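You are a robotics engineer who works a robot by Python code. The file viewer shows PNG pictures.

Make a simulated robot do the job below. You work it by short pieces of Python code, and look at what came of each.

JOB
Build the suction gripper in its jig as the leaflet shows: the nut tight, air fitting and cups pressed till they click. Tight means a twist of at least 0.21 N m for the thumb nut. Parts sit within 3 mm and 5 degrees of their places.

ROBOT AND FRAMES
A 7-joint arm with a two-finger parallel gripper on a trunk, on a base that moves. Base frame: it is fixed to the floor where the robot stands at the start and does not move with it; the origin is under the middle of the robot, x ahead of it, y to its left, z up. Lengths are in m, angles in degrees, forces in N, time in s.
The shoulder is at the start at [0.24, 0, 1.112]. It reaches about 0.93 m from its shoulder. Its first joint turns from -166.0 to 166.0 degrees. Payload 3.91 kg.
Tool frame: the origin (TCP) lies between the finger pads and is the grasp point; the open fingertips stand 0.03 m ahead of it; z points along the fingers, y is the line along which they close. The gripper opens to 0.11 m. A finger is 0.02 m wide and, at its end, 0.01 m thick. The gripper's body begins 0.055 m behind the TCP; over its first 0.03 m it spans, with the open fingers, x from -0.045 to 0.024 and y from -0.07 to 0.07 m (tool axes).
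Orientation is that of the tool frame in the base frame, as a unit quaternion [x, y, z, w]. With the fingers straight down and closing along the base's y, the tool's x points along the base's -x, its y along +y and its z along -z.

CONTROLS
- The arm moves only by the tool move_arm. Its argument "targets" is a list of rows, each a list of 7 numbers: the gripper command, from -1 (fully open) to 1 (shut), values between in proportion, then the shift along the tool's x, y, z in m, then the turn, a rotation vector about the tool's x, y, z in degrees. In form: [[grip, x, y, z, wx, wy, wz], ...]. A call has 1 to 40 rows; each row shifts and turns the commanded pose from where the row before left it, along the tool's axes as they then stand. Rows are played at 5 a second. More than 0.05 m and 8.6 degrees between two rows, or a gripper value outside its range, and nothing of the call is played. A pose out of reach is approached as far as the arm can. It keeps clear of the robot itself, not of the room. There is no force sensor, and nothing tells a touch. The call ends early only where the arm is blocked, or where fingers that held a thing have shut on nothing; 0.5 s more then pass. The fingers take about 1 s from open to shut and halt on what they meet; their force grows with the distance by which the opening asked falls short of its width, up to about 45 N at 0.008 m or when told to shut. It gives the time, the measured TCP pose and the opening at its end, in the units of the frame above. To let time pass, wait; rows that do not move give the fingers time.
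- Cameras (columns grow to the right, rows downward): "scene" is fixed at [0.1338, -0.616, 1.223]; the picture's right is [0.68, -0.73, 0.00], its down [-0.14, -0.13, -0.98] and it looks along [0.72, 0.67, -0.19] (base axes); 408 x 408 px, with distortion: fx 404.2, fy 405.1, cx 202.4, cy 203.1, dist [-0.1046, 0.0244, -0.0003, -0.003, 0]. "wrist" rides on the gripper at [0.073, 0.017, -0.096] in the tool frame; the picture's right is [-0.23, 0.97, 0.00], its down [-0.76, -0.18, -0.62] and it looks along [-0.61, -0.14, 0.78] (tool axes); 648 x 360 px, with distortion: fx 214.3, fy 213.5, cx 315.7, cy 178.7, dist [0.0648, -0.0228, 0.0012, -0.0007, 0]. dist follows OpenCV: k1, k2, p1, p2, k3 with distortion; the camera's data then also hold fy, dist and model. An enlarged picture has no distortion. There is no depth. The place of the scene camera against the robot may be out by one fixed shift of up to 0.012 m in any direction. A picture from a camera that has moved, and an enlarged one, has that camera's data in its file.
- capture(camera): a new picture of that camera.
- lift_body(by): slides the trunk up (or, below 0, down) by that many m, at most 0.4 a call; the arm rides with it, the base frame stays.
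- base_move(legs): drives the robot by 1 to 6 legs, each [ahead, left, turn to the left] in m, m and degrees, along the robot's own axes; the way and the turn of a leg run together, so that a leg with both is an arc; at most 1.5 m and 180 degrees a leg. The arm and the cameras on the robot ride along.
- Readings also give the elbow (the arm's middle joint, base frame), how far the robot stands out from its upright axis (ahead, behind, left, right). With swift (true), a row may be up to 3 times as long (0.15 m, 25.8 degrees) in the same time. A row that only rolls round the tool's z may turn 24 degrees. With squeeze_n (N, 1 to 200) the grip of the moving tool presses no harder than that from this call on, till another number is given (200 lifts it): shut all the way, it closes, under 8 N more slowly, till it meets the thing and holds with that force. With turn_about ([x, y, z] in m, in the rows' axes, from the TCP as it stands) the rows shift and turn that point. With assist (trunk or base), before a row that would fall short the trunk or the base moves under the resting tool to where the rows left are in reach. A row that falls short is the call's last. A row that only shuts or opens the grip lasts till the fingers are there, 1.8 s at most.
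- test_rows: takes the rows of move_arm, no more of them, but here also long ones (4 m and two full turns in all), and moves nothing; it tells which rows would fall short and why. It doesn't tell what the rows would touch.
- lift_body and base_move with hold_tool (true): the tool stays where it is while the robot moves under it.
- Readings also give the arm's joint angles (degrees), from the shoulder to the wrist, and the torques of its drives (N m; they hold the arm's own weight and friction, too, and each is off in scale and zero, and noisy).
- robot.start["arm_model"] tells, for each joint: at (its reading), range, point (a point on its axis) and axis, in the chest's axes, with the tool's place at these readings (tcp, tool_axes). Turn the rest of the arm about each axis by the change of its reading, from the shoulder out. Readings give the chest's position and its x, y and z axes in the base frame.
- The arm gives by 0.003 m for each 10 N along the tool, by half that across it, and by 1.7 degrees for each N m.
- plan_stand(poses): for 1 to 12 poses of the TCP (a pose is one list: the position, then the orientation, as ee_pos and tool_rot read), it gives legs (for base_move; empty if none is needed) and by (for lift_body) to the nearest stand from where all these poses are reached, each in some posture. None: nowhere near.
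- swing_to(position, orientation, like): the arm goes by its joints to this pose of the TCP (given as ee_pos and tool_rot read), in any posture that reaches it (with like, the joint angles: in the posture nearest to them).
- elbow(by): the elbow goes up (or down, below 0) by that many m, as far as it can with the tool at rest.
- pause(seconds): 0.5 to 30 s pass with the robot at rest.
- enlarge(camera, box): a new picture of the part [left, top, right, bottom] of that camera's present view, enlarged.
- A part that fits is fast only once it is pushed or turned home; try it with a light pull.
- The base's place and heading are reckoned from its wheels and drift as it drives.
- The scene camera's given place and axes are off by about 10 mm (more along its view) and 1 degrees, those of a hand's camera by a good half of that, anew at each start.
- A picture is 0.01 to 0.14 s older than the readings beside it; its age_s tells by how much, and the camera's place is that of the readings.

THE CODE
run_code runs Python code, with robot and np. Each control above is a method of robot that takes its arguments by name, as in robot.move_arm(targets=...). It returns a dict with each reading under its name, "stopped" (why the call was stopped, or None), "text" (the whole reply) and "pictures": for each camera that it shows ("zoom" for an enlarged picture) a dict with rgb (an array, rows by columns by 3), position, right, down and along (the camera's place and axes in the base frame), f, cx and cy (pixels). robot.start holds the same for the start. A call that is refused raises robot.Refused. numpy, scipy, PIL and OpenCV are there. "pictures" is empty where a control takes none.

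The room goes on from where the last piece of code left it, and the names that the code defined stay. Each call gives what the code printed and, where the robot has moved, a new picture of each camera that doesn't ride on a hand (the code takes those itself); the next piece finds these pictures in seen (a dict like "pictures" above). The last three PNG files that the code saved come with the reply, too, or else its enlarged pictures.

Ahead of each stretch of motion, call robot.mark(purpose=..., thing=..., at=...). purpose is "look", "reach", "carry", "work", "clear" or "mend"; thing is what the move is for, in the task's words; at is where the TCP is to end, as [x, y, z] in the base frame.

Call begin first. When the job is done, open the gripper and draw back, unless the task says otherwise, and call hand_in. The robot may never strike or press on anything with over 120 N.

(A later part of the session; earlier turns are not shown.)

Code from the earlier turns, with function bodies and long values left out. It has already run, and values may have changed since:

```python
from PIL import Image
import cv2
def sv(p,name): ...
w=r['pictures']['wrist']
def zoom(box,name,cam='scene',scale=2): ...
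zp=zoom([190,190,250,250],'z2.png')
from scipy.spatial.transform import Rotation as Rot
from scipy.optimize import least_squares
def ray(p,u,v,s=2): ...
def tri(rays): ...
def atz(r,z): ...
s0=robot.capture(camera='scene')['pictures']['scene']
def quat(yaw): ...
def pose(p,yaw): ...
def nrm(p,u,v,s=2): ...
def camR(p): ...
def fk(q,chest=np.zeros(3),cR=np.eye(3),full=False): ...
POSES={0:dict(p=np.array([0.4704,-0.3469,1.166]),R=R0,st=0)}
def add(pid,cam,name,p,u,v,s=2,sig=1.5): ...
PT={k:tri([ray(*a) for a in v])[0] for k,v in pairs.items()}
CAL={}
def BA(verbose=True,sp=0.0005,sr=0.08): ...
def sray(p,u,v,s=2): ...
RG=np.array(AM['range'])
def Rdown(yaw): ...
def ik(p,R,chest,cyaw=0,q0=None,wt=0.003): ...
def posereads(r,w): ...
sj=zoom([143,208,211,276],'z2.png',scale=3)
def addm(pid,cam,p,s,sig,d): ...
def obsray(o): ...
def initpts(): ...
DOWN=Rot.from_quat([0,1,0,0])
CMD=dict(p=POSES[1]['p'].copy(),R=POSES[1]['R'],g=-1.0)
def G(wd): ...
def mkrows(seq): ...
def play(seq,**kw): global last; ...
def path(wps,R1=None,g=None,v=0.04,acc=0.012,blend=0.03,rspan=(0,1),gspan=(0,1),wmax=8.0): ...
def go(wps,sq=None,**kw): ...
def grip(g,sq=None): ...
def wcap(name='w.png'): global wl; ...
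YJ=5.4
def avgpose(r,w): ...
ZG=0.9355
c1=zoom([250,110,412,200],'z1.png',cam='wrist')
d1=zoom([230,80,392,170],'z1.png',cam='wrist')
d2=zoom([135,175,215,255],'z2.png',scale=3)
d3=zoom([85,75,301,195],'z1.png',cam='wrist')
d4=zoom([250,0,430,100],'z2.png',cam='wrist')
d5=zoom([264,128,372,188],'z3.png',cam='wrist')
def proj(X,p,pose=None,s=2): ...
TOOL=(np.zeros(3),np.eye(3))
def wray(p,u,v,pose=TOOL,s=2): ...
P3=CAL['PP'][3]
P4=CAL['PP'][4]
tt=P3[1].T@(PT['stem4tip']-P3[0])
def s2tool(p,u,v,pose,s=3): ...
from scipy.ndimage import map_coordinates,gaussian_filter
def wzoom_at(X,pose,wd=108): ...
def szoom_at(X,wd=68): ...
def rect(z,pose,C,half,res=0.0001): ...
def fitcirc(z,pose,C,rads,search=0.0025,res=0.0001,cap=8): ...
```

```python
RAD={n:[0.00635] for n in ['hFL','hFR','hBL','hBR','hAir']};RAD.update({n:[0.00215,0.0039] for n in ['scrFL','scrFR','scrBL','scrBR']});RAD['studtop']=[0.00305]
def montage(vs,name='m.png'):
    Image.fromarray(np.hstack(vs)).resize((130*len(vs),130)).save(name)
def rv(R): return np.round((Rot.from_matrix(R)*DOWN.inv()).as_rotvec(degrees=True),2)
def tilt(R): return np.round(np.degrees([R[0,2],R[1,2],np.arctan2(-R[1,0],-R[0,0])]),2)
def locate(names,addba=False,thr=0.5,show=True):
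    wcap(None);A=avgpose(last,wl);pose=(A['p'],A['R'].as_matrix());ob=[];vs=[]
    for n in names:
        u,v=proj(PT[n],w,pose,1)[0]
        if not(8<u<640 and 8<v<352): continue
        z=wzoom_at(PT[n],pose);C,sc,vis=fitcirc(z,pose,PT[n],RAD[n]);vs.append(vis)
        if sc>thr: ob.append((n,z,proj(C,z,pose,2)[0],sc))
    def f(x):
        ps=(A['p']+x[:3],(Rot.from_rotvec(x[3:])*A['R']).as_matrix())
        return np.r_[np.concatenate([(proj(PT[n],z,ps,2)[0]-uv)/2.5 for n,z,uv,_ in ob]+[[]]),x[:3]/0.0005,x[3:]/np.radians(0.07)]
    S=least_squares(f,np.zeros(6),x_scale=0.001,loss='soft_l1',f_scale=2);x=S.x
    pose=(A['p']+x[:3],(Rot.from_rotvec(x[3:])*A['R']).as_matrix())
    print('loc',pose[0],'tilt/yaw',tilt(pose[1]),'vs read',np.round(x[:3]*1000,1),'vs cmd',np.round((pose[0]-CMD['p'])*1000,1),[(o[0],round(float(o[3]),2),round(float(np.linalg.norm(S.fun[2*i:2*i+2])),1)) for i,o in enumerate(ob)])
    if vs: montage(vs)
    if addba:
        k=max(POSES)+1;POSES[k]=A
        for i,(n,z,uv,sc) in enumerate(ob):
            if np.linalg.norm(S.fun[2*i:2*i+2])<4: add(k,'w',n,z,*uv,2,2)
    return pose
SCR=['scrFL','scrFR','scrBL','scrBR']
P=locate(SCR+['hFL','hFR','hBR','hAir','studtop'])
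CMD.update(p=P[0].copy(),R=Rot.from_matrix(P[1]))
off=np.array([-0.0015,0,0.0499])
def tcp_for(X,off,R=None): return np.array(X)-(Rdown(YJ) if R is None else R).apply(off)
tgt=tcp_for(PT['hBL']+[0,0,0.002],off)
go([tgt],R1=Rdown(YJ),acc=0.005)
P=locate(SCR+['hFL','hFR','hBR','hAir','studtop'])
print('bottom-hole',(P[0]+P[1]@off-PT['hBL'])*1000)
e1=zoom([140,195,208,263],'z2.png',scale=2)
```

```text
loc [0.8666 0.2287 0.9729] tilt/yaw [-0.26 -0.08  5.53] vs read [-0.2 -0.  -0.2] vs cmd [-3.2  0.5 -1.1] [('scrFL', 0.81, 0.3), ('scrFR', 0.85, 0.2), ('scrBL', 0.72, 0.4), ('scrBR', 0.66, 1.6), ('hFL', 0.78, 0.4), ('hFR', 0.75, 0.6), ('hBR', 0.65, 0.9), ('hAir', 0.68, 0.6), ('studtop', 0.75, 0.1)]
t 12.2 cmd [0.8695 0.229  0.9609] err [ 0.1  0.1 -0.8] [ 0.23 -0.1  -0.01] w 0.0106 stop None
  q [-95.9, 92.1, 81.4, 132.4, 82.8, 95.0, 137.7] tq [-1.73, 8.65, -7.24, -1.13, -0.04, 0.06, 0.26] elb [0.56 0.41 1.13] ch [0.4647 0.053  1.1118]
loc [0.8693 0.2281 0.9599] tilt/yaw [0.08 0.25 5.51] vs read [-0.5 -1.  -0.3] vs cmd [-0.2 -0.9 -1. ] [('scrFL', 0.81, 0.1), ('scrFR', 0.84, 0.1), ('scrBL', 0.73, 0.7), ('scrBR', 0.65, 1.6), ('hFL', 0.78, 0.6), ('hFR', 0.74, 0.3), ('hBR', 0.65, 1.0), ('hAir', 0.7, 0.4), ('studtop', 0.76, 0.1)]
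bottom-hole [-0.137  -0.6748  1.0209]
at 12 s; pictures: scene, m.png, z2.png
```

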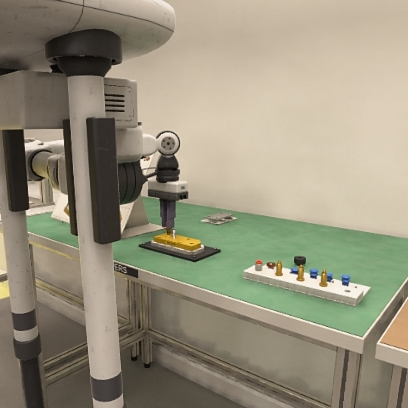

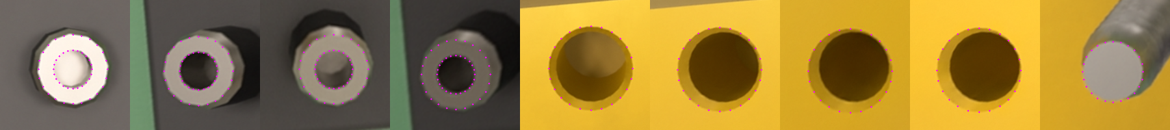

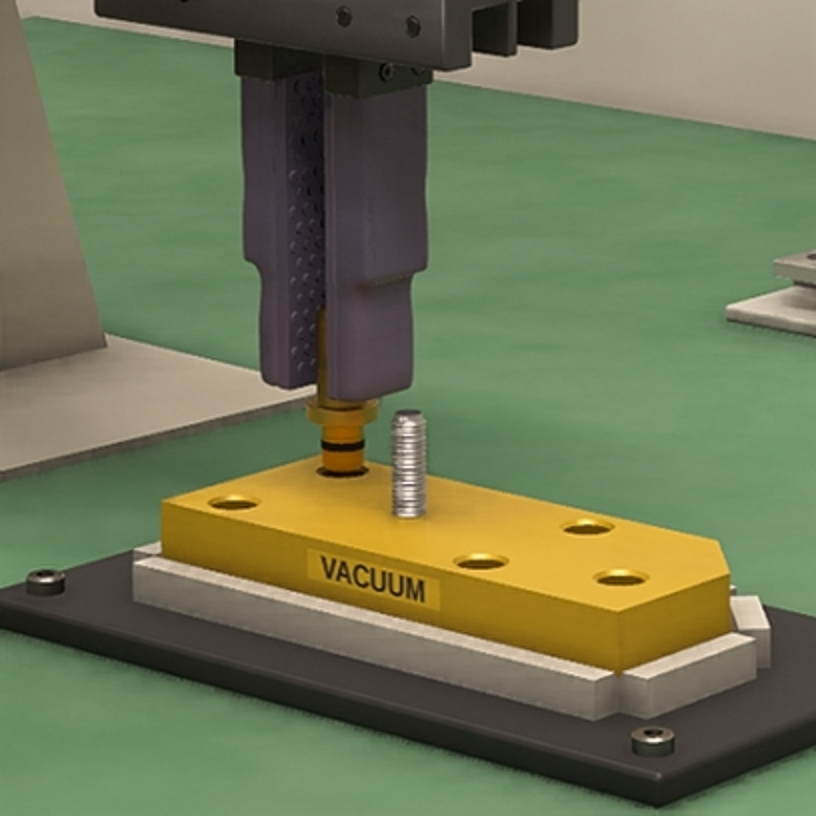

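```python
def wrench(r,r0):
    Pp,RR,pts,axs=fk(r['joint angles'],np.array(r['chest position']),np.array(r['chest axes']).T,True)
    J=np.c_[np.cross(axs,Pp-pts),axs];return J
go([CMD['p']+[0,0.0003,-0.0143]],acc=0.004,v=0.005)
P=locate(SCR+['hFL','hFR','hBR','hAir','studtop'])
print('bottom-hole',(P[0]+P[1]@off-PT['hBL'])*1000);print(wrench(last,None))
e1=zoom([140,195,208,263],'z2.png',scale=2)
```

```text
t 13.3 cmd [0.8695 0.2293 0.9466] err [-0.1  0.7  0.9] [ 0.23 -0.1  -0.01] w 0.0106 stop None
  q [-96.0, 91.2, 83.3, 132.7, 84.8, 94.1, 137.7] tq [-1.92, 8.12, -6.25, -0.71, 0.04, 0.15, 0.27] elb [0.56 0.41 1.13] ch [0.4646 0.053  1.1119]
loc [0.8696 0.2283 0.9467] tilt/yaw [0.12 0.22 5.53] vs read [ 0.2 -1.  -0.5] vs cmd [ 0.1 -1.1  0.1] [('scrFL', 0.82, 0.2), ('scrFR', 0.82, 0.5), ('scrBL', 0.74, 0.8), ('scrBR', 0.67, 1.5), ('hFL', 0.74, 0.6), ('hFR', 0.72, 0.7), ('hBR', 0.65, 1.2), ('hAir', 0.67, 0.1), ('studtop', 0.77, 0.4)]
bottom-hole [  0.2004  -0.5817 -12.1858]
[[ 0.1754 -0.305   0.      0.0002  0.     -1.    ]
 [-0.0177  0.1633  0.1415  0.9942  0.1078  0.0002]
 [-0.1669 -0.0113 -0.3221 -0.1078  0.994   0.0209]
 [-0.1906 -0.2868 -0.0315  0.1139  0.0332 -0.9929]
 [ 0.1224  0.1638  0.0008  0.7988 -0.5973  0.0716]
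 [-0.1642  0.1227 -0.0001  0.5986  0.8011  0.0041]
 [ 0.     -0.     -0.      0.0027  0.0032 -1.    ]]
at 13 s; pictures: scene, m.png, z2.png
```

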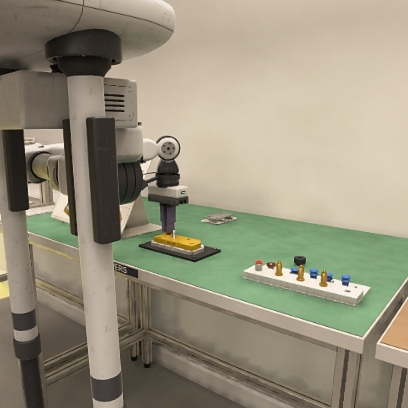

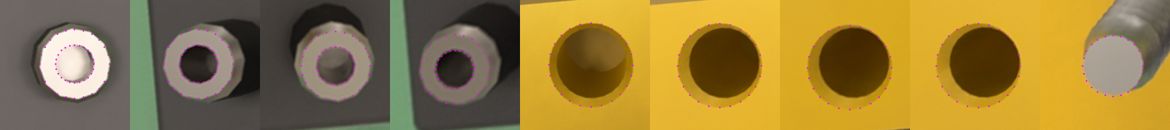

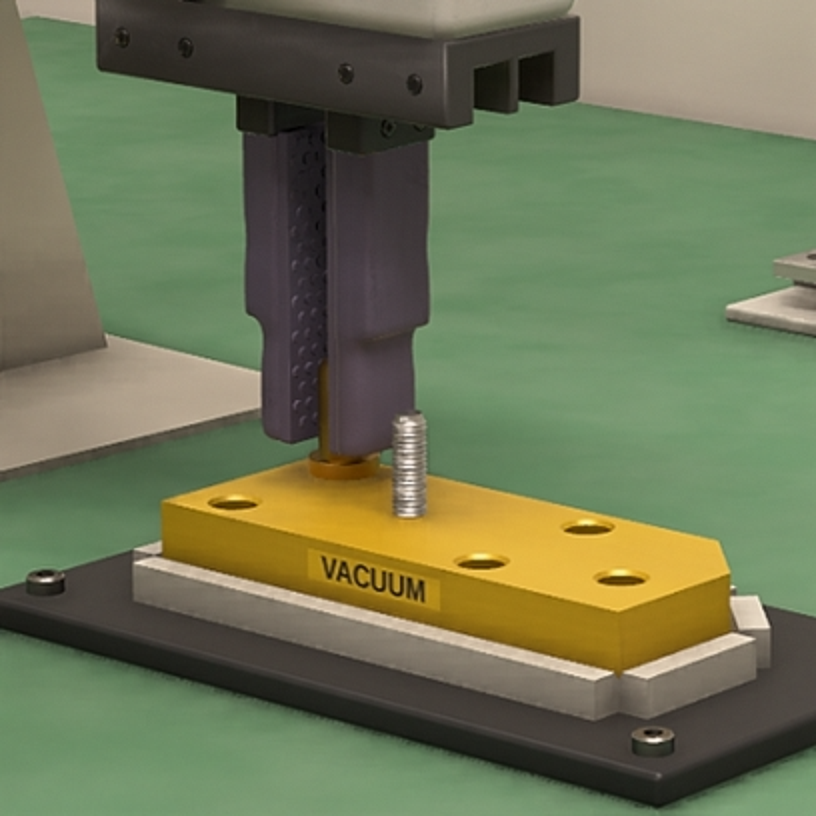

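```python
robot.mark(purpose='clear',thing='first stem',at=[0.8695,0.229,0.995])
grip(G(0.030))
s=PT['stem3tip']
robot.mark(purpose='reach',thing='second stem',at=[float(s[0]),float(s[1]),ZG])
c=CMD['p']
go([[c[0],c[1],0.995],[0.895,0.0,1.0],[s[0],s[1],0.995],[s[0],s[1],0.968]],v=0.045,acc=0.01,blend=0.025)
for i in range(1,5): RAD['stem%dtip'%i]=[0.002];RAD['cup%d'%i]=[0.009]
RAD['air']=[0.003,0.0075]
P=locate(['stem3tip','stem2tip','stem1tip','cup1','cup2','cup4','air'])
e1=zoom([143,208,211,276],'z2.png',scale=2);wcap();
```

```text
t 14.1 cmd [0.8695 0.2293 0.9466] err [-0.5 -0.1 -0.3] [ 0.01 -0.23  0.22] w 0.0297 stop None
  q [-96.2, 91.0, 83.4, 132.8, 84.9, 93.9, 137.8] tq [-1.48, 9.19, -7.38, -1.35, -0.12, 0.07, 0.23] elb [0.56 0.42 1.12] ch [0.4646 0.053  1.1117]
t 17.9 cmd [ 0.8562 -0.2572  0.968 ] err [ 0.3 -0.7 -0.1] [ 0.13 -0.22  0.1 ] w 0.0297 stop None
  q [-13.1, 105.9, 90.1, 118.2, 76.2, 82.5, 70.4] tq [-0.65, 10.33, -8.45, -2.83, -0.21, 0.08, 0.16] elb [0.91 0.1  1.21] ch [0.4647 0.053  1.1118]
loc [ 0.8574 -0.2579  0.9664] tilt/yaw [0.27 0.01 5.57] vs read [ 0.2 -0.4 -0.5] vs cmd [ 1.2 -0.7 -1.6] [('stem3tip', 0.53, 0.5), ('stem2tip', 0.62, 0.3), ('stem1tip', 0.65, 0.9), ('air', 0.66, 0.5)]
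at 18 s; pictures: scene, m.png, z2.png, w.png
```

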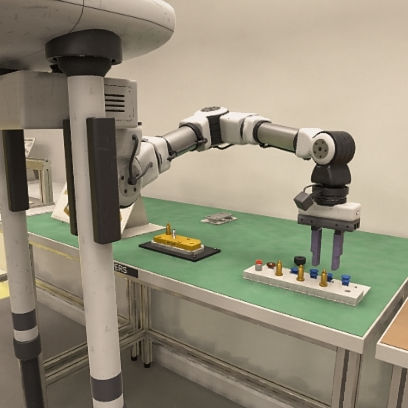

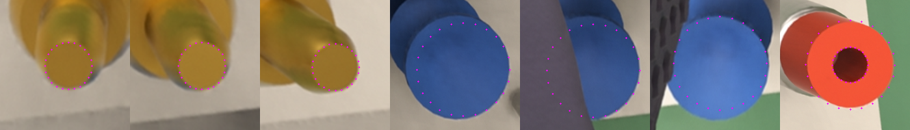

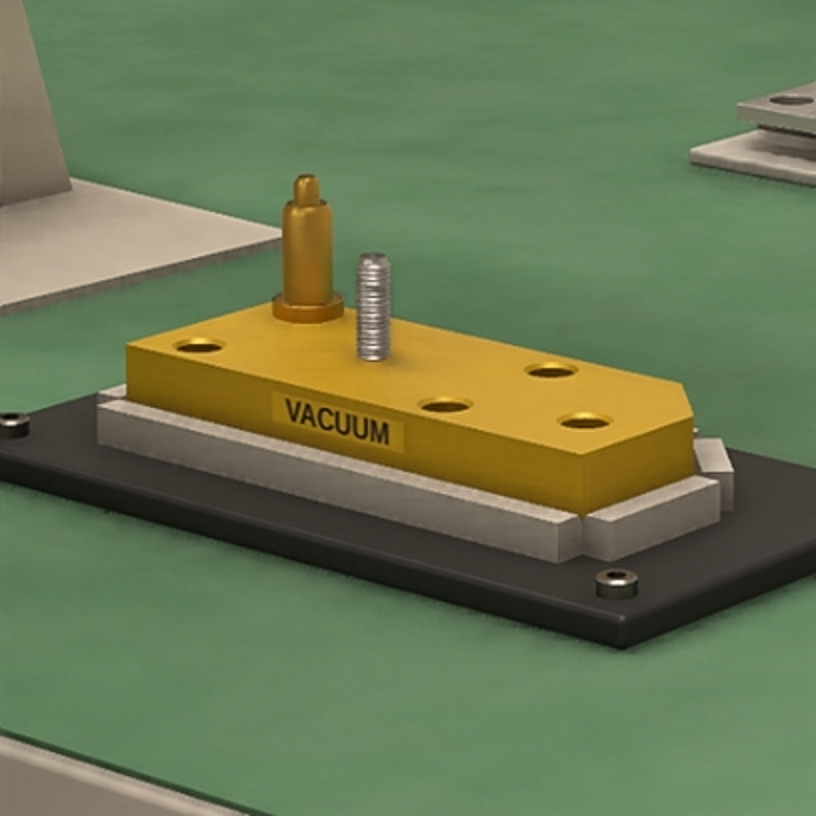

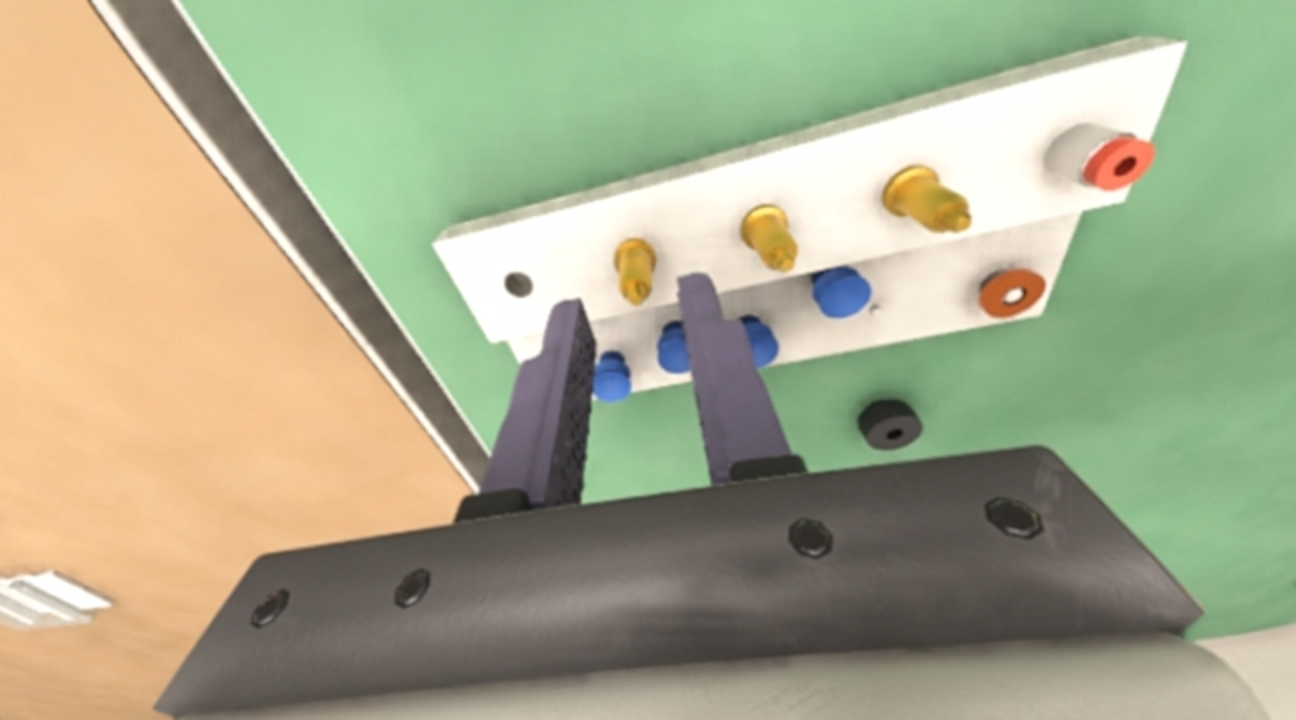

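```python
for i in range(1,5): RAD['cup%d'%i]=[0.010]
RAD['air']=[0.0028,0.007]
CMD.update(p=CMD['p']+[0.0008,-0.0006,-0.0012],R=Rot.from_euler('z',5.56,degrees=True)*Rot.from_rotvec([0.03,-0.22,0],degrees=True)*DOWN)
TR=['cup1','cup2','cup3','cup4','air']
def pickstem(n,thing,others):
    global off
    s=PT[n]
    robot.mark(purpose='reach',thing=thing,at=[float(s[0]),float(s[1]),ZG])
    go([[s[0],s[1],ZG]],R1=Rdown(YJ),acc=0.008)
    grip(1,sq=25)
    P=locate(TR+others)
    z=wzoom_at(s,P);C,sc,vis=fitcirc(z,P,s,[0.002])
    tt=P[1].T@(C-P[0]);print('tip in tool',tt,sc,'moved',(C-s)*1000)
    off=np.array([tt[0],0,tt[2]+0.046])
    assert 0.0095<last['gripper_width']<0.012 and abs(tt[0])<0.003
def carrystem(hn,thing,feats):
    global P
    t=tcp_for(PT[hn]+[0,0,0.004],off);c=CMD['p']
    robot.mark(purpose='carry',thing=thing,at=[float(t[0]),float(t[1]),0.9475])
    go([[c[0],c[1],1.012],[0.89,0.0,1.016],[t[0],t[1],1.016],t],v=0.045,acc=0.01,blend=0.025)
    P=locate(SCR+feats)
    print('bottom-hole',(P[0]+P[1]@off-PT[hn])*1000)
    zoom([140,195,208,263],'z2.png',scale=2)
pickstem('stem3tip','second stem',['stem2tip','stem1tip'])
carrystem('hFL','second stem',['hFR','hBR','hAir','studtop'])
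```

```text
t 19.0 cmd [ 0.8562 -0.2572  0.9355] err [-1.1  0.6  1.5] [ 0.13 -0.22  0.22] w 0.0297 stop None
  q [-12.6, 104.0, 93.5, 119.2, 79.6, 80.3, 69.3] tq [-1.89, 10.03, -8.21, -1.99, 0.0, 0.01, 0.18] elb [0.91 0.1  1.2 ] ch [0.4647 0.053  1.1118]
t 20.5 cmd [ 0.8562 -0.2572  0.9355] err [-1.1  0.5  2.8] [-0.23 -0.01 -0.24] w 0.0109 stop None
  q [-12.7, 103.8, 93.4, 119.1, 79.5, 80.2, 69.9] tq [-1.53, 9.75, -8.11, -2.5, -0.16, 0.0, 0.27] elb [0.91 0.1  1.19] ch [0.4647 0.053  1.1118]
loc [ 0.8558 -0.2575  0.9368] tilt/yaw [-0.03 -0.24  5.22] vs read [ 0.3 -0.3 -0.7] vs cmd [-0.3 -0.3  1.3] [('cup1', 0.73, 1.6), ('cup2', 0.66, 1.1), ('air', 0.63, 0.6), ('stem2tip', 0.63, 1.8), ('stem1tip', 0.67, 0.5)]
tip in tool [-0.0002  0.      0.0058] 0.7512463860110267 moved [-0.1 -0.3  0. ]
t 24.5 cmd [0.8351 0.2259 0.9648] err [-0.8  1.2 -0.9] [-0.23 -0.01 -0.24] w 0.0109 stop None
  q [-101.3, 91.0, 79.7, 137.6, 81.4, 96.0, 138.1] tq [-1.39, 8.45, -7.02, -1.38, -0.06, 0.03, 0.17] elb [0.53 0.41 1.12] ch [0.4647 0.053  1.1118]
loc [0.8347 0.2262 0.9627] tilt/yaw [-0.05 -0.25  5.21] vs read [-0.4 -0.1 -0.7] vs cmd [-0.3  0.3 -2.2] [('scrFL', 0.8, 0.2), ('scrFR', 0.78, 0.4), ('scrBL', 0.74, 0.5), ('scrBR', 0.63, 1.3), ('hFR', 0.66, 0.4), ('hBR', 0.6, 0.7), ('hAir', 0.61, 0.2), ('studtop', 0.57, 0.6)]
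bottom-hole [-0.3752  0.0474  1.8244]
at 25 s; pictures: scene, m.png, z2.png
```

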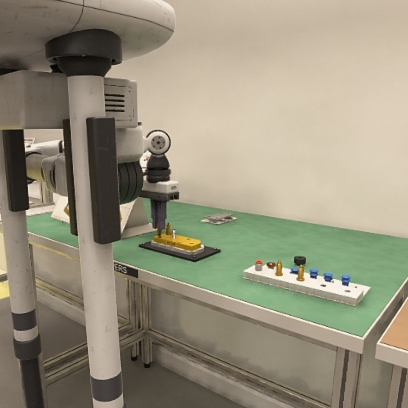

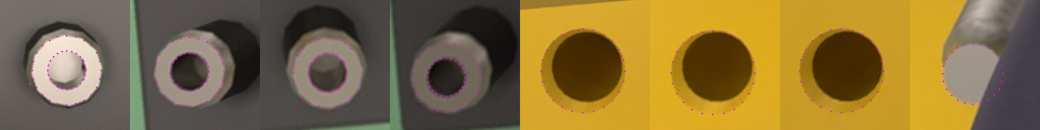

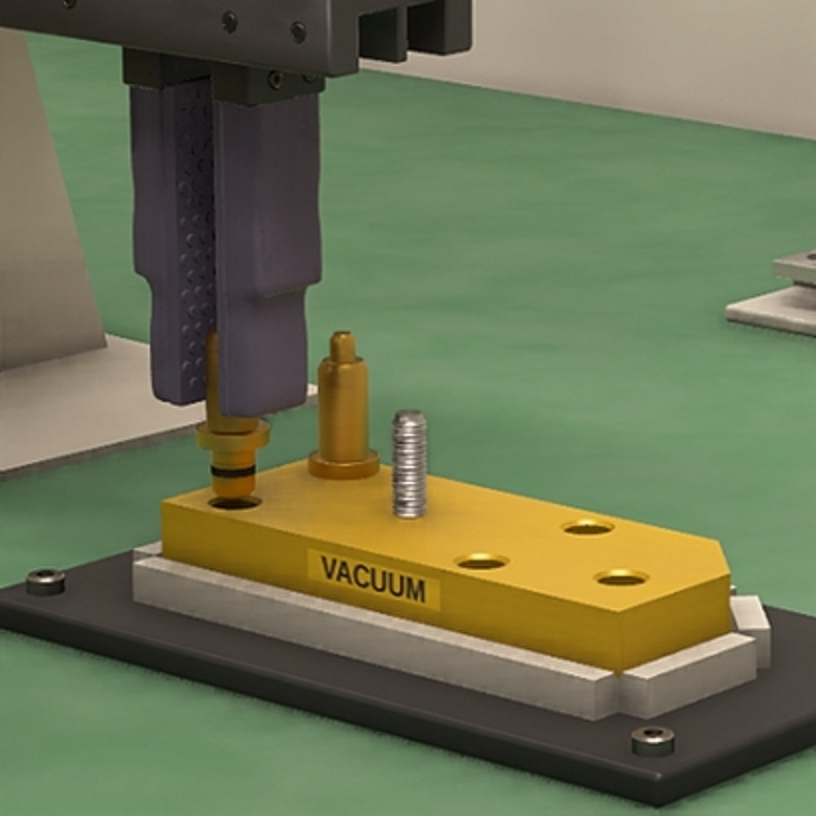

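```python
def seatstem(hn,thing,feats):
    global P
    e=P[0]+P[1]@off-PT[hn];assert np.linalg.norm(e[:2])<0.0025
    c=CMD['p'];dz=e[2]+0.012+0.001
    if np.linalg.norm(e[:2])>0.0008:
        play([(c-[e[0],e[1],0],CMD['R'],1)]+[(c-[e[0],e[1],dz*f],CMD['R'],1) for f in (0.15,0.45,0.8,1)])
    else: go([c-[e[0]*.5,e[1]*.5,dz]],acc=0.004,v=0.005)
    P=locate(SCR+feats);e=P[0]+P[1]@off-PT[hn];print('seated',e*1000)
    assert e[2]<-0.011
def to_stem(n,thing,prev):
    c=CMD['p'];s=PT[n]
    robot.mark(purpose='clear',thing=prev,at=[float(c[0]),float(c[1]),0.998])
    grip(G(0.030))
    robot.mark(purpose='reach',thing=thing,at=[float(s[0]),float(s[1]),ZG])
    go([[c[0],c[1],0.998],[0.89,0.0,1.0],[s[0],s[1],0.99],[s[0],s[1],ZG]],v=0.045,acc=0.01,blend=0.025)
def gripstem(n,others):
    global off
    s=PT[n];P=locate(TR+others+[n]);e=P[0]-s
    if np.linalg.norm(e[:2])>0.0015: go([CMD['p']-[e[0],e[1],0]])
    grip(1,sq=25)
    P=locate(TR+others)
    z=wzoom_at(s,P);C,sc,vis=fitcirc(z,P,s,[0.002])
    tt=P[1].T@(C-P[0]);print('tip in tool',tt,sc,'moved',(C-s)*1000)
    off=np.array([tt[0],0,tt[2]+0.046])
    assert 0.0095<last['gripper_width']<0.012 and abs(tt[0])<0.003
seatstem('hFL','second stem',['hFR','hBR','hAir'])
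to_stem('stem2tip','third stem','second stem')
gripstem('stem2tip',['stem1tip'])
carrystem('hBR','third stem',['hFR','hAir','studtop'])
```

```text
t 25.6 cmd [0.8353 0.2259 0.95  ] err [ 0.4 -1.1  1. ] [-0.11 -0.01 -0.24] w 0.0109 stop None
  q [-101.1, 90.2, 81.9, 137.8, 83.6, 95.2, 138.0] tq [-1.61, 8.08, -7.22, -1.17, -0.02, -0.06, 0.17] elb [0.53 0.41 1.12] ch [0.4647 0.0531 1.1118]
loc [0.8359 0.2253 0.9492] tilt/yaw [-0.03 -0.2   5.2 ] vs read [-0.1  0.2 -1. ] vs cmd [ 0.6 -0.6 -0.8] [('scrFL', 0.8, 0.3), ('scrFR', 0.76, 1.1), ('scrBL', 0.72, 0.7), ('scrBR', 0.64, 0.8), ('hFR', 0.66, 1.1), ('hBR', 0.6, 1.0), ('hAir', 0.62, 0.5)]
seated [  0.7835  -0.7921 -11.6391]
t 26.6 cmd [0.8353 0.2259 0.95  ] err [ 0.5 -1.1  1. ] [-0.11 -0.01 -0.24] w 0.0298 stop None
  q [-101.1, 90.2, 81.9, 137.8, 83.6, 95.2, 138.0] tq [-1.89, 8.21, -7.14, -1.17, -0.1, 0.1, 0.21] elb [0.53 0.41 1.12] ch [0.4647 0.053  1.1118]
t 30.3 cmd [ 0.8501 -0.2078  0.9355] err [-0.7 -0.6  2. ] [-0.23 -0.01 -0.24] w 0.0298 stop None
  q [-21.0, 105.3, 92.6, 126.3, 79.1, 78.7, 71.0] tq [-1.15, 9.49, -7.52, -1.99, -0.02, -0.04, 0.15] elb [0.9  0.15 1.21] ch [0.4647 0.053  1.112 ]
loc [ 0.8505 -0.2085  0.9374] tilt/yaw [-0.03 -0.23  5.23] vs read [ 0.2 -0.1 -0.2] vs cmd [ 0.4 -0.7  1.9] [('cup2', 0.76, 2.1), ('air', 0.67, 0.7), ('stem1tip', 0.64, 0.8), ('stem2tip', 0.68, 1.1)]
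t 31.7 cmd [ 0.8501 -0.2078  0.9355] err [-0.7 -0.6  1.9] [-0.23 -0.01 -0.24] w 0.0107 stop None
  q [-21.0, 105.3, 92.6, 126.3, 79.1, 78.7, 71.0] tq [-1.28, 9.17, -7.64, -2.28, -0.1, 0.03, 0.21] elb [0.9  0.15 1.21] ch [0.4647 0.053  1.112 ]
loc [ 0.8505 -0.2084  0.937 ] tilt/yaw [-0.03 -0.21  5.2 ] vs read [ 0.3  0.  -0.5] vs cmd [ 0.4 -0.6  1.5] [('cup1', 0.6, 1.6), ('cup4', 0.68, 0.4), ('air', 0.66, 0.9), ('stem1tip', 0.62, 1.3)]
tip in tool [0.0006 0.0001 0.006 ] 0.727878671762817 moved [-0.2 -0.6  0. ]
t 35.1 cmd [0.8783 0.1534 0.9651] err [-0.4  0.9  0.4] [-0.23 -0.01 -0.24] w 0.0107 stop None
  q [-85.8, 92.4, 80.2, 136.0, 81.0, 94.9, 124.1] tq [-0.92, 8.64, -7.18, -1.43, -0.09, 0.05, 0.16] elb [0.62 0.41 1.14] ch [0.4647 0.053  1.1121]
loc [0.8783 0.1535 0.9646] tilt/yaw [-0.02 -0.36  5.21] vs read [-0.3  0.2 -0.3] vs cmd [-0.1  0.1 -0.5] [('scrFR', 0.83, 2.2), ('scrBL', 0.66, 3.2), ('scrBR', 0.71, 0.5), ('hFR', 0.79, 1.2), ('hAir', 0.74, 0.7), ('studtop', 0.74, 2.1)]
bottom-hole [-0.0987 -0.2186  3.4944]
at 35 s; pictures: scene, m.png, z2.png
```

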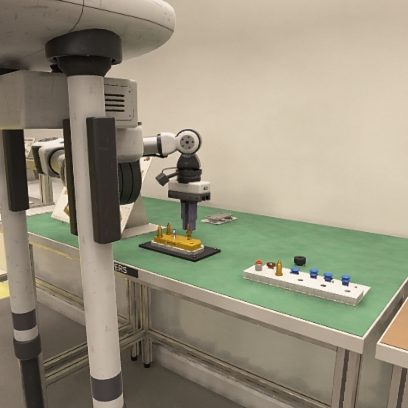

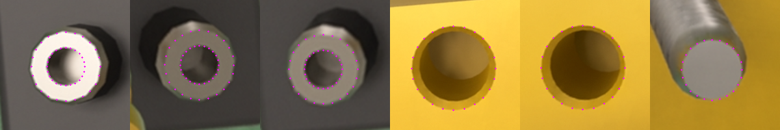

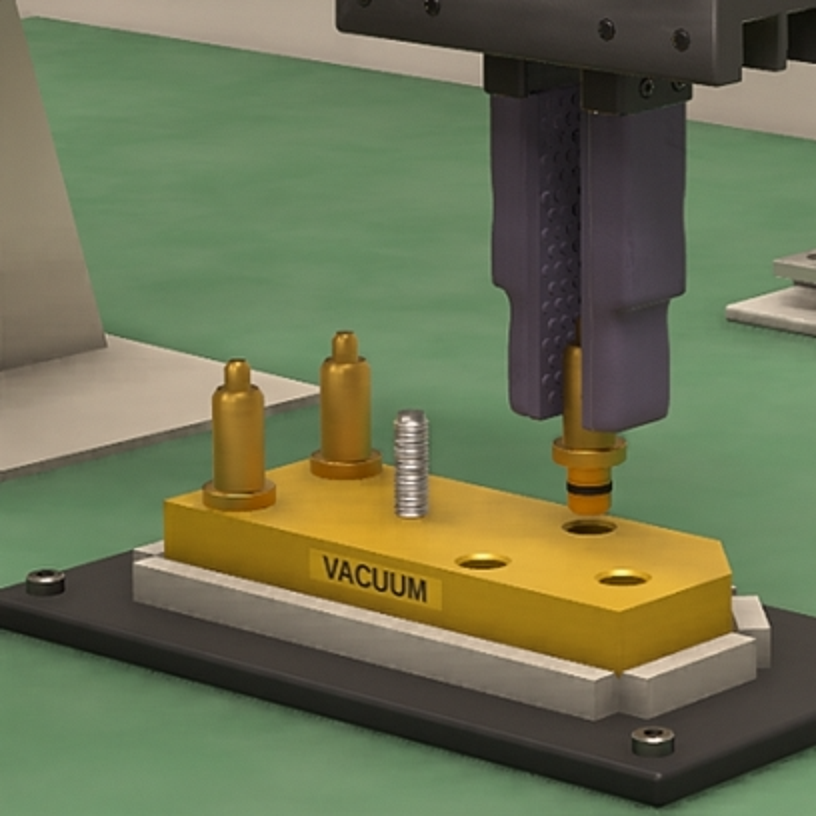

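```python
seatstem('hBR','third stem',['hFR','hAir','studtop'])
to_stem('stem1tip','fourth stem','third stem')
gripstem('stem1tip',[])
carrystem('hFR','fourth stem',['hAir','studtop'])
```

```text
t 36.5 cmd [0.8784 0.1535 0.9486] err [ 0.2 -1.2  0.4] [-0.23 -0.01 -0.24] w 0.0107 stop None
  q [-85.7, 91.4, 82.7, 136.3, 83.5, 93.9, 124.0] tq [-1.54, 8.23, -6.97, -1.03, 0.0, -0.04, 0.19] elb [0.62 0.41 1.13] ch [0.4647 0.053  1.1121]
loc [0.8788 0.1532 0.9488] tilt/yaw [-0.   -0.37  5.2 ] vs read [-0.4  0.4 -0. ] vs cmd [ 0.4 -0.3  0.2] [('scrFR', 0.83, 3.1), ('scrBL', 0.68, 4.7), ('scrBR', 0.73, 1.2), ('hFR', 0.75, 2.7), ('hAir', 0.74, 1.5), ('studtop', 0.7, 2.1)]
seated [  0.4643  -0.5758 -12.2991]
t 37.3 cmd [0.8784 0.1535 0.9486] err [ 0.2 -1.2  0.4] [-0.23 -0.01 -0.24] w 0.0299 stop None
  q [-85.8, 91.4, 82.7, 136.3, 83.5, 93.9, 124.0] tq [-1.35, 8.74, -7.17, -1.43, -0.11, 0.06, 0.2] elb [0.62 0.41 1.13] ch [0.4647 0.053  1.1121]
t 40.3 cmd [ 0.8439 -0.1583  0.9355] err [1.2 1.4 1.9] [-0.23  0.1  -0.13] w 0.0299 stop None
  q [-30.1, 102.0, 89.9, 133.1, 81.0, 81.6, 72.6] tq [-1.57, 8.5, -7.09, -1.55, -0.04, -0.05, 0.27] elb [0.89 0.2  1.18] ch [0.4647 0.053  1.1121]
loc [ 0.8446 -0.158   0.9362] tilt/yaw [-0.15 -0.17  5.26] vs read [-0.7 -0.4 -0.5] vs cmd [0.7 0.3 0.7] [('cup1', 0.58, 1.5), ('cup3', 0.74, 1.2), ('cup4', 0.68, 1.1), ('air', 0.64, 1.1), ('stem1tip', 0.66, 1.7)]
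t 41.7 cmd [ 0.8439 -0.1583  0.9355] err [1.2 1.5 1.8] [-0.23  0.1  -0.24] w 0.0106 stop None
  q [-30.1, 102.0, 89.9, 133.1, 81.0, 81.6, 72.6] tq [-1.0, 8.57, -7.1, -1.97, -0.09, 0.07, 0.21] elb [0.89 0.2  1.18] ch [0.4647 0.053  1.1121]
loc [ 0.8447 -0.1577  0.9359] tilt/yaw [-0.14 -0.21  5.21] vs read [-0.5 -0.1 -0.7] vs cmd [0.8 0.6 0.4] [('cup3', 0.75, 1.0), ('cup4', 0.69, 1.4), ('air', 0.64, 0.1)]
tip in tool [0.0006 0.0002 0.0049] 0.6986842247513373 moved [0.2 0.8 0. ]
t 44.8 cmd [0.8426 0.1503 0.964 ] err [0.1 0.2 1.3] [-0.23  0.1  -0.24] w 0.0106 stop None
  q [-90.5, 93.1, 79.2, 141.9, 79.3, 94.1, 122.8] tq [-1.5, 7.58, -6.04, -1.92, -0.03, 0.03, 0.28] elb [0.6  0.41 1.14] ch [0.4648 0.053  1.1112]
loc [0.8426 0.1508 0.9638] tilt/yaw [-0.13 -0.29  5.19] vs read [-0.2  0.2 -1.1] vs cmd [ 0.1  0.6 -0.2] [('scrFL', 0.81, 0.8), ('scrFR', 0.81, 1.9), ('scrBL', 0.66, 1.5), ('scrBR', 0.7, 0.4), ('hAir', 0.66, 2.0), ('studtop', 0.73, 3.2)]
bottom-hole [-0.0391  0.2926  3.7858]
at 45 s; pictures: scene, m.png, z2.png
```

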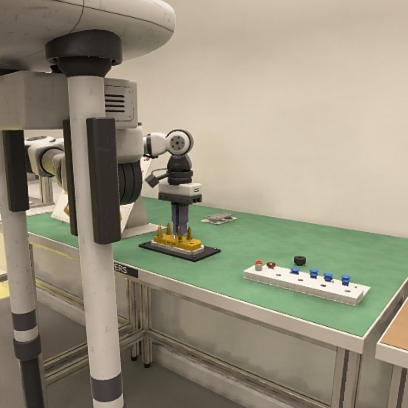

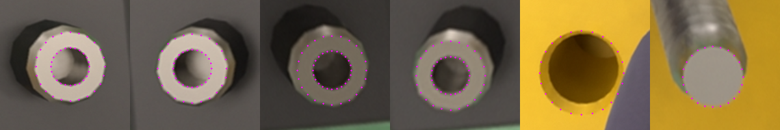

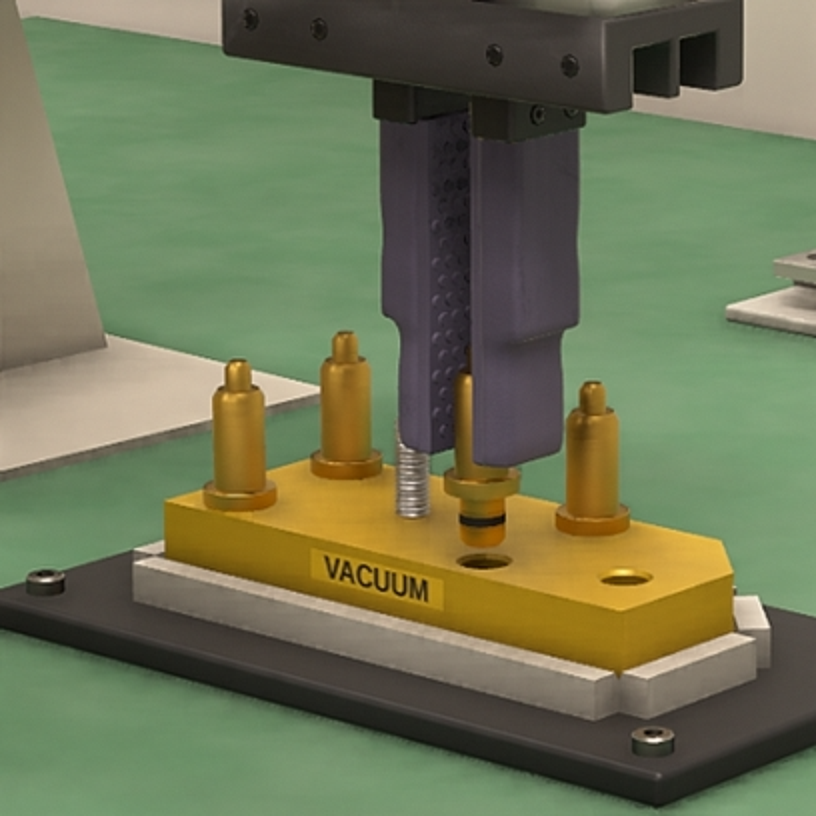

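```python
seatstem('hFR','fourth stem',['hAir','studtop'])
A_=atz(sray(s0,360,715,3),0.879);B_=atz(sray(s0,500,683,3),0.879);C_=atz(sray(s0,155,652,3),0.879)
o,d=sray(s0,468,442,3);nn=np.cross(B_-A_,[0,0,1]);T_=o+d*((A_-o)@nn)/(d@nn);print(A_,B_,C_,T_)
LEAF=np.array([A_+(T_-A_)*a+(C_-A_)*b for a in np.linspace(0,1,20) for b in np.linspace(0,1,15)])
CH=np.array([0.4647,0.053,1.112]);CR=Rot.from_euler('z',0.18,degrees=True).as_matrix()
def clear(q):
    Pp,RR,pts,_=fk(q,CH,CR,True);L=np.vstack([pts[1:],Pp])
    S=np.vstack([L[i]+(L[i+1]-L[i])*t for i in range(len(L)-1) for t in np.linspace(0,1,10)])
    return np.linalg.norm(S[:,None]-LEAF[None],axis=2).min()
def ik3(p,R,q3,q0):
    def f(q):
        Pp,RR=fk(q,CH,CR);return np.r_[(Pp-p)*10,(Rot.from_matrix(RR)*R.inv()).as_rotvec()*3,(q[2]-q3)*0.01]
    S=least_squares(f,q0,bounds=(RG[:,0],RG[:,1]),x_scale=10);return S.x,S.cost
qn=np.array(last['joint angles'],float)
qa,_=ik3(np.array([0.843,0.15,1.0]),Rdown(5),72,qn)
for q3 in [90,60,40,20]:
    qb,c=ik3(np.array([1.199,0.326,0.97]),Rdown(185.2),q3,[-40,100,q3,50,q3,80,0]);qc,c2=ik3(np.array([1.199,0.326,0.919]),Rdown(185.2),q3,qb)
    print(q3,np.round(qb),round(c,5),np.round(qc),round(c2,5),round(clear(qb),3),round(clear(qc),3),min(clear(qa+(qb-qa)*t) for t in np.linspace(0,1,20)))
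    if q3==40:
        for t in np.linspace(0,1,6): Pp,RR=fk(qa+(qb-qa)*t,CH,CR);print('   ',Pp,tilt(RR))
```

```text
t 46.0 cmd [0.8426 0.1501 0.9472] err [-0.5  0.9  0.6] [-0.23  0.1  -0.13] w 0.0106 stop None
  q [-90.5, 92.1, 82.1, 142.4, 82.2, 93.0, 122.7] tq [-1.18, 7.17, -5.3, -1.49, 0.15, 0.05, 0.21] elb [0.6  0.41 1.13] ch [0.4646 0.053  1.1113]
loc [0.8431 0.1508 0.9476] tilt/yaw [-0.06 -0.32  5.16] vs read [ 0.3 -0.2 -0.4] vs cmd [0.5 0.6 0.4] [('scrFL', 0.81, 0.6), ('scrFR', 0.8, 2.3), ('scrBL', 0.68, 1.9), ('scrBR', 0.71, 0.5), ('hAir', 0.64, 2.2), ('studtop', 0.74, 2.5)]
seated [  0.4644   0.209  -12.3817]
[0.8116 0.3831 0.879 ] [0.9971 0.3822 0.879 ] [0.7957 0.799  0.879 ] [0.957  0.3824 1.1448]
90 [-45.  96.  90.  44.  86.  94.  -4.] 0.0 [-46.  91.  90.  46.  89.  91.  -5.] 0.0 0.062 0.059 0.05069669499537549
60 [-42.  84.  60.  44. 116. 106.  -2.] 0.0 [-43.  79.  60.  46. 119. 103.  -2.] 0.0 0.074 0.08 0.04942868482705089
40 [-37.  78.  40.  44. 137. 112.   3.] 0.0 [-38.  73.  40.  46. 139. 109.   3.] 0.0 0.1 0.107 0.05378884064593414
    [0.843 0.15  1.   ] [-0.  0.  5.]
    [0.9727 0.1927 1.0576] [12.69  0.69 40.65]
    [1.0713 0.2428 1.1   ] [19.39  1.77 78.13]
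    [1.1419 0.292  1.1029] [ 19.47   2.57 114.07]
    [1.1859 0.3246 1.0568] [ 12.9    2.05 150.97]
    [1.199 0.326 0.97 ] [   0.    -0.  -174.8]
20 [-31.  75.  22.  43. 157. 115.  10.] 0.00058 [-31.  69.  20.  46. 160. 113.  10.] 0.0 0.129 0.139 0.05921522169365429
at 46 s; pictures: scene, m.png
```

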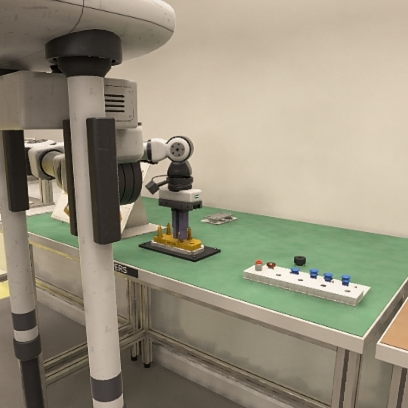

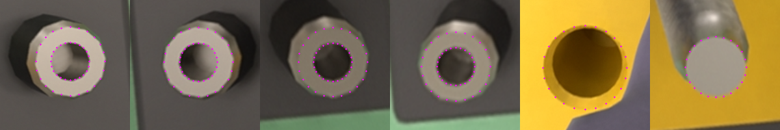

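```python
for q3 in [115,130,145]:
    qb,c=ik3(np.array([1.199,0.326,0.97]),Rdown(185.2),q3,[-40,100,q3,50,180-q3,80,0]);qc,c2=ik3(np.array([1.199,0.326,0.919]),Rdown(185.2),q3,qb)
    print(q3,np.round(qb),round(c,5),np.round(qc),round(c2,5),round(clear(qb),3),round(clear(qc),3),np.round([clear(qa+(qb-qa)*t) for t in np.linspace(0,1,11)],3))
for t in np.linspace(0,1,6): Pp,RR=fk(qa+(qb-qa)*t,CH,CR);print('   ',Pp,tilt(RR))
for q3 in [85,110,125]:
    print(q3)
    for p in [(0.85,0.15),(0.95,0.13),(1.05,0.13),(1.15,0.17),(1.2,0.22),(1.21,0.28),(1.199,0.326),(0.95,0.2),(1.05,0.25),(1.15,0.3)]:
        q,c=ik3(np.array([*p,1.01]),Rdown(95),q3,[-50,100,q3,90,180-q3,80,60]);print('  ',p,np.round(q),round(c,4),round(clear(q),3),np.round(fk(q,CH,CR,True)[2][3],2))
```

```text
115 [-43. 105. 115.  44.  61.  84.  -1.] 0.0 [-44. 101. 115.  46.  64.  81.  -2.] 0.0 0.09 0.07 [0.225 0.187 0.151 0.12  0.094 0.076 0.063 0.06  0.062 0.073 0.09 ]
130 [-40. 110. 130.  44.  47.  80.   2.] 0.0 [-40. 106. 130.  46.  49.  76.   1.] 0.0 0.112 0.091 [0.225 0.185 0.148 0.117 0.093 0.076 0.066 0.064 0.07  0.087 0.112]
145 [-36. 114. 145.  44.  33.  76.   6.] 0.0 [-36. 110. 145.  46.  35.  72.   5.] 0.0 0.132 0.112 [0.225 0.183 0.145 0.114 0.092 0.077 0.07  0.068 0.078 0.1   0.132]
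    [0.843 0.15  1.   ] [-0.  0.  5.]
    [0.9035 0.147  0.9595] [-15.17  -8.12  37.88]
    [0.9654 0.1636 0.9128] [-22.79 -12.95  78.03]
    [1.0328 0.2064 0.8805] [-22.26 -14.11 115.05]
    [1.111  0.269  0.8908] [-14.43  -9.91 150.83]
    [1.199 0.326 0.97 ] [   0.    -0.  -174.8]
85
   (0.85, 0.15) [-96. 124.  81. 139.  60.  71.  45.] 0.0009 0.234 [0.57 0.35 1.32]
   (0.95, 0.13) [-76. 112.  85. 123.  68.  82.  39.] 0.0 0.203 [0.68 0.37 1.25]
   (1.05, 0.13) [-62. 103.  85. 103.  76.  92.  43.] 0.0 0.14 [0.76 0.35 1.2 ]
   (1.15, 0.17) [-50.  99.  85.  78.  83.  97.  57.] 0.0 0.11 [0.82 0.31 1.17]
   (1.2, 0.22) [-44.  97.  85.  58.  86.  98.  71.] 0.0 0.108 [0.85 0.27 1.16]
   (1.21, 0.28) [-42.  97.  85.  45.  88.  99.  81.] 0.0 0.094 [0.85 0.27 1.16]
   (1.199, 0.326) [-44.  97.  85.  42.  89.  99.  87.] 0.0 0.074 [0.84 0.28 1.16]
   (0.95, 0.2) [-83. 110.  85. 119.  70.  85.  49.] 0.0 0.172 [0.64 0.38 1.24]
   (1.05, 0.25) [-71. 101.  85.  96.  78.  94.  59.] 0.0 0.1 [0.71 0.38 1.18]
   (1.15, 0.3) [-56.  98.  85.  66.  85.  98.  75.] 0.0 0.063 [0.79 0.33 1.16]
110
   (0.85, 0.15) [-95. 124.  82. 138.  61.  70.  45.] 0.041 0.233 [0.57 0.35 1.32]
   (0.95, 0.13) [-76. 124.  92. 122.  61.  71.  44.] 0.0171 0.225 [0.67 0.33 1.31]
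   (1.05, 0.13) [-60. 124. 103. 103.  58.  72.  51.] 0.0026 0.206 [0.75 0.3  1.31]
   (1.15, 0.17) [-48. 117. 110.  78.  58.  79.  64.] 0.0 0.175 [0.81 0.27 1.27]
   (1.2, 0.22) [-42. 111. 110.  58.  62.  85.  74.] 0.0 0.147 [0.84 0.26 1.23]
   (1.21, 0.28) [-41. 107. 110.  45.  64.  89.  84.] 0.0 0.124 [0.85 0.26 1.21]
   (1.199, 0.326) [-43. 106. 110.  42.  64.  90.  89.] 0.0 0.104 [0.84 0.27 1.2 ]
   (0.95, 0.2) [-83. 124.  94. 119.  61.  71.  55.] 0.0135 0.182 [0.64 0.35 1.31]
   (1.05, 0.25) [-68. 124. 107.  96.  56.  72.  68.] 0.0004 0.145 [0.71 0.32 1.3 ]
   (1.15, 0.3) [-54. 113. 110.  66.  61.  83.  79.] 0.0 0.113 [0.79 0.31 1.24]
125
   (0.85, 0.15) [-94. 124.  83. 138.  61.  70.  45.] 0.0933 0.232 [0.58 0.35 1.32]
   (0.95, 0.13) [-75. 124.  93. 122.  61.  71.  44.] 0.0551 0.223 [0.67 0.33 1.31]
   (1.05, 0.13) [-59. 124. 104. 103.  58.  72.  52.] 0.024 0.205 [0.75 0.3  1.31]
   (1.15, 0.17) [-44. 124. 121.  77.  48.  73.  68.] 0.0008 0.203 [0.81 0.25 1.3 ]
   (1.2, 0.22) [-38. 117. 125.  58.  48.  79.  78.] 0.0 0.178 [0.84 0.23 1.26]
   (1.21, 0.28) [-38. 112. 125.  45.  50.  84.  87.] 0.0 0.148 [0.85 0.24 1.23]
   (1.199, 0.326) [-40. 111. 125.  42.  50.  85.  92.] 0.0 0.125 [0.84 0.25 1.22]
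   (0.95, 0.2) [-82. 124.  95. 119.  61.  71.  55.] 0.0483 0.181 [0.64 0.35 1.31]
   (1.05, 0.25) [-68. 124. 108.  95.  56.  72.  69.] 0.0153 0.143 [0.71 0.32 1.3 ]
   (1.15, 0.3) [-49. 121. 125.  66.  47.  76.  84.] 0.0 0.14 [0.79 0.28 1.28]
at 46 s; pictures: none, as the robot has not moved
```

```python
bk=atz(sray(zp,816,318),0.879);print('back edge',bk,atz(sray(s0,1224,715,3),0.879));assert bk[0]>1.37
c=CMD['p']
robot.mark(purpose='clear',thing='fourth stem',at=[float(c[0]),float(c[1]),1.0])
grip(G(0.030))
robot.mark(purpose='reach',thing='plate',at=[1.199,0.326,0.92])
seq=path([[c[0],c[1],1.012],[1.08,0.135,1.02],[1.19,0.215,1.02]],R1=Rdown(170),g=G(0.08),rspan=(0.1,1),gspan=(0.2,0.6),blend=0.04,acc=0.01,wmax=8.4)
print(len(seq),robot.test_rows(targets=mkrows(seq))['text'])
play(seq);print(clear(np.array(last['joint angles'])))
wcap();
```

```text
back edge [1.3702 0.3177 0.879 ] [ 1.4275 -0.2549  0.879 ]
t 46.8 cmd [0.8426 0.1501 0.9472] err [0.  0.4 0.7] [-0.23  0.1  -0.13] w 0.0298 stop None
  q [-90.6, 92.1, 82.3, 142.4, 82.4, 93.0, 122.7] tq [-1.29, 7.51, -6.69, -1.4, -0.11, 0.07, 0.22] elb [0.6  0.41 1.13] ch [0.4647 0.053  1.1112]
26 every row is in reach
t 52.4 cmd [1.19  0.215 1.02 ] err [ 1.7 -1.1  0.8] [-0.09  0.24 -0.33] w 0.0793 stop None
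  q [-44.4, 107.2, 99.8, 60.1, 70.1, 90.6, -3.9] tq [-1.74, 16.72, -6.85, -2.96, 0.0, -0.04, 0.28] elb [0.84 0.27 1.21] ch [0.4648 0.053  1.1112]
0.1339226414795834
at 52 s; pictures: scene, w.png
```

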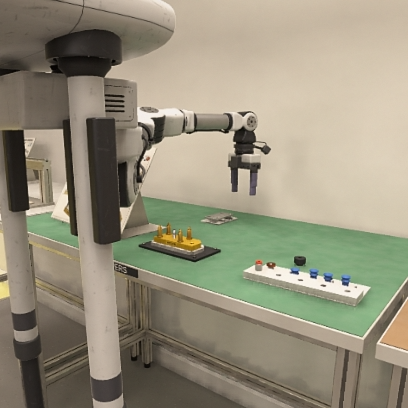

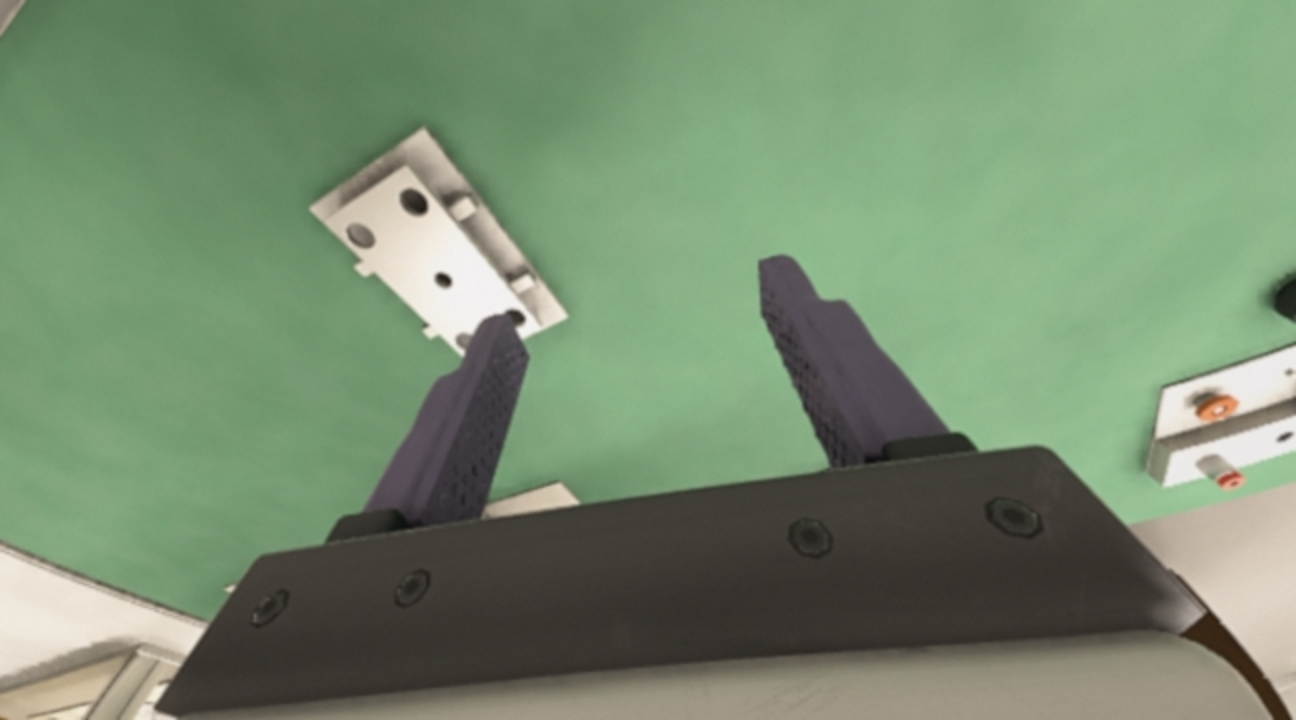

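```python
k=max(POSES)+1;POSES[k]=avgpose(last,wl);print(k);posereads(last,wl)
f1=zoom([130,65,330,176],'z1.png',cam='wrist');f2=zoom([210,135,278,203],'z2.png',scale=2);f3=zoom([540,190,648,250],'z3.png',cam='wrist',scale=1)
```

```text
5
ee [1.1917 0.2139 1.0208] [  0.34   0.17 169.67]
cam [1.1907 0.2155 1.0198] [  0.44   0.09 169.77]
fk [1.1916 0.2154 1.021 ] [  0.39   0.21 169.81]
at 52 s; pictures: z1.png, z2.png, z3.png
```

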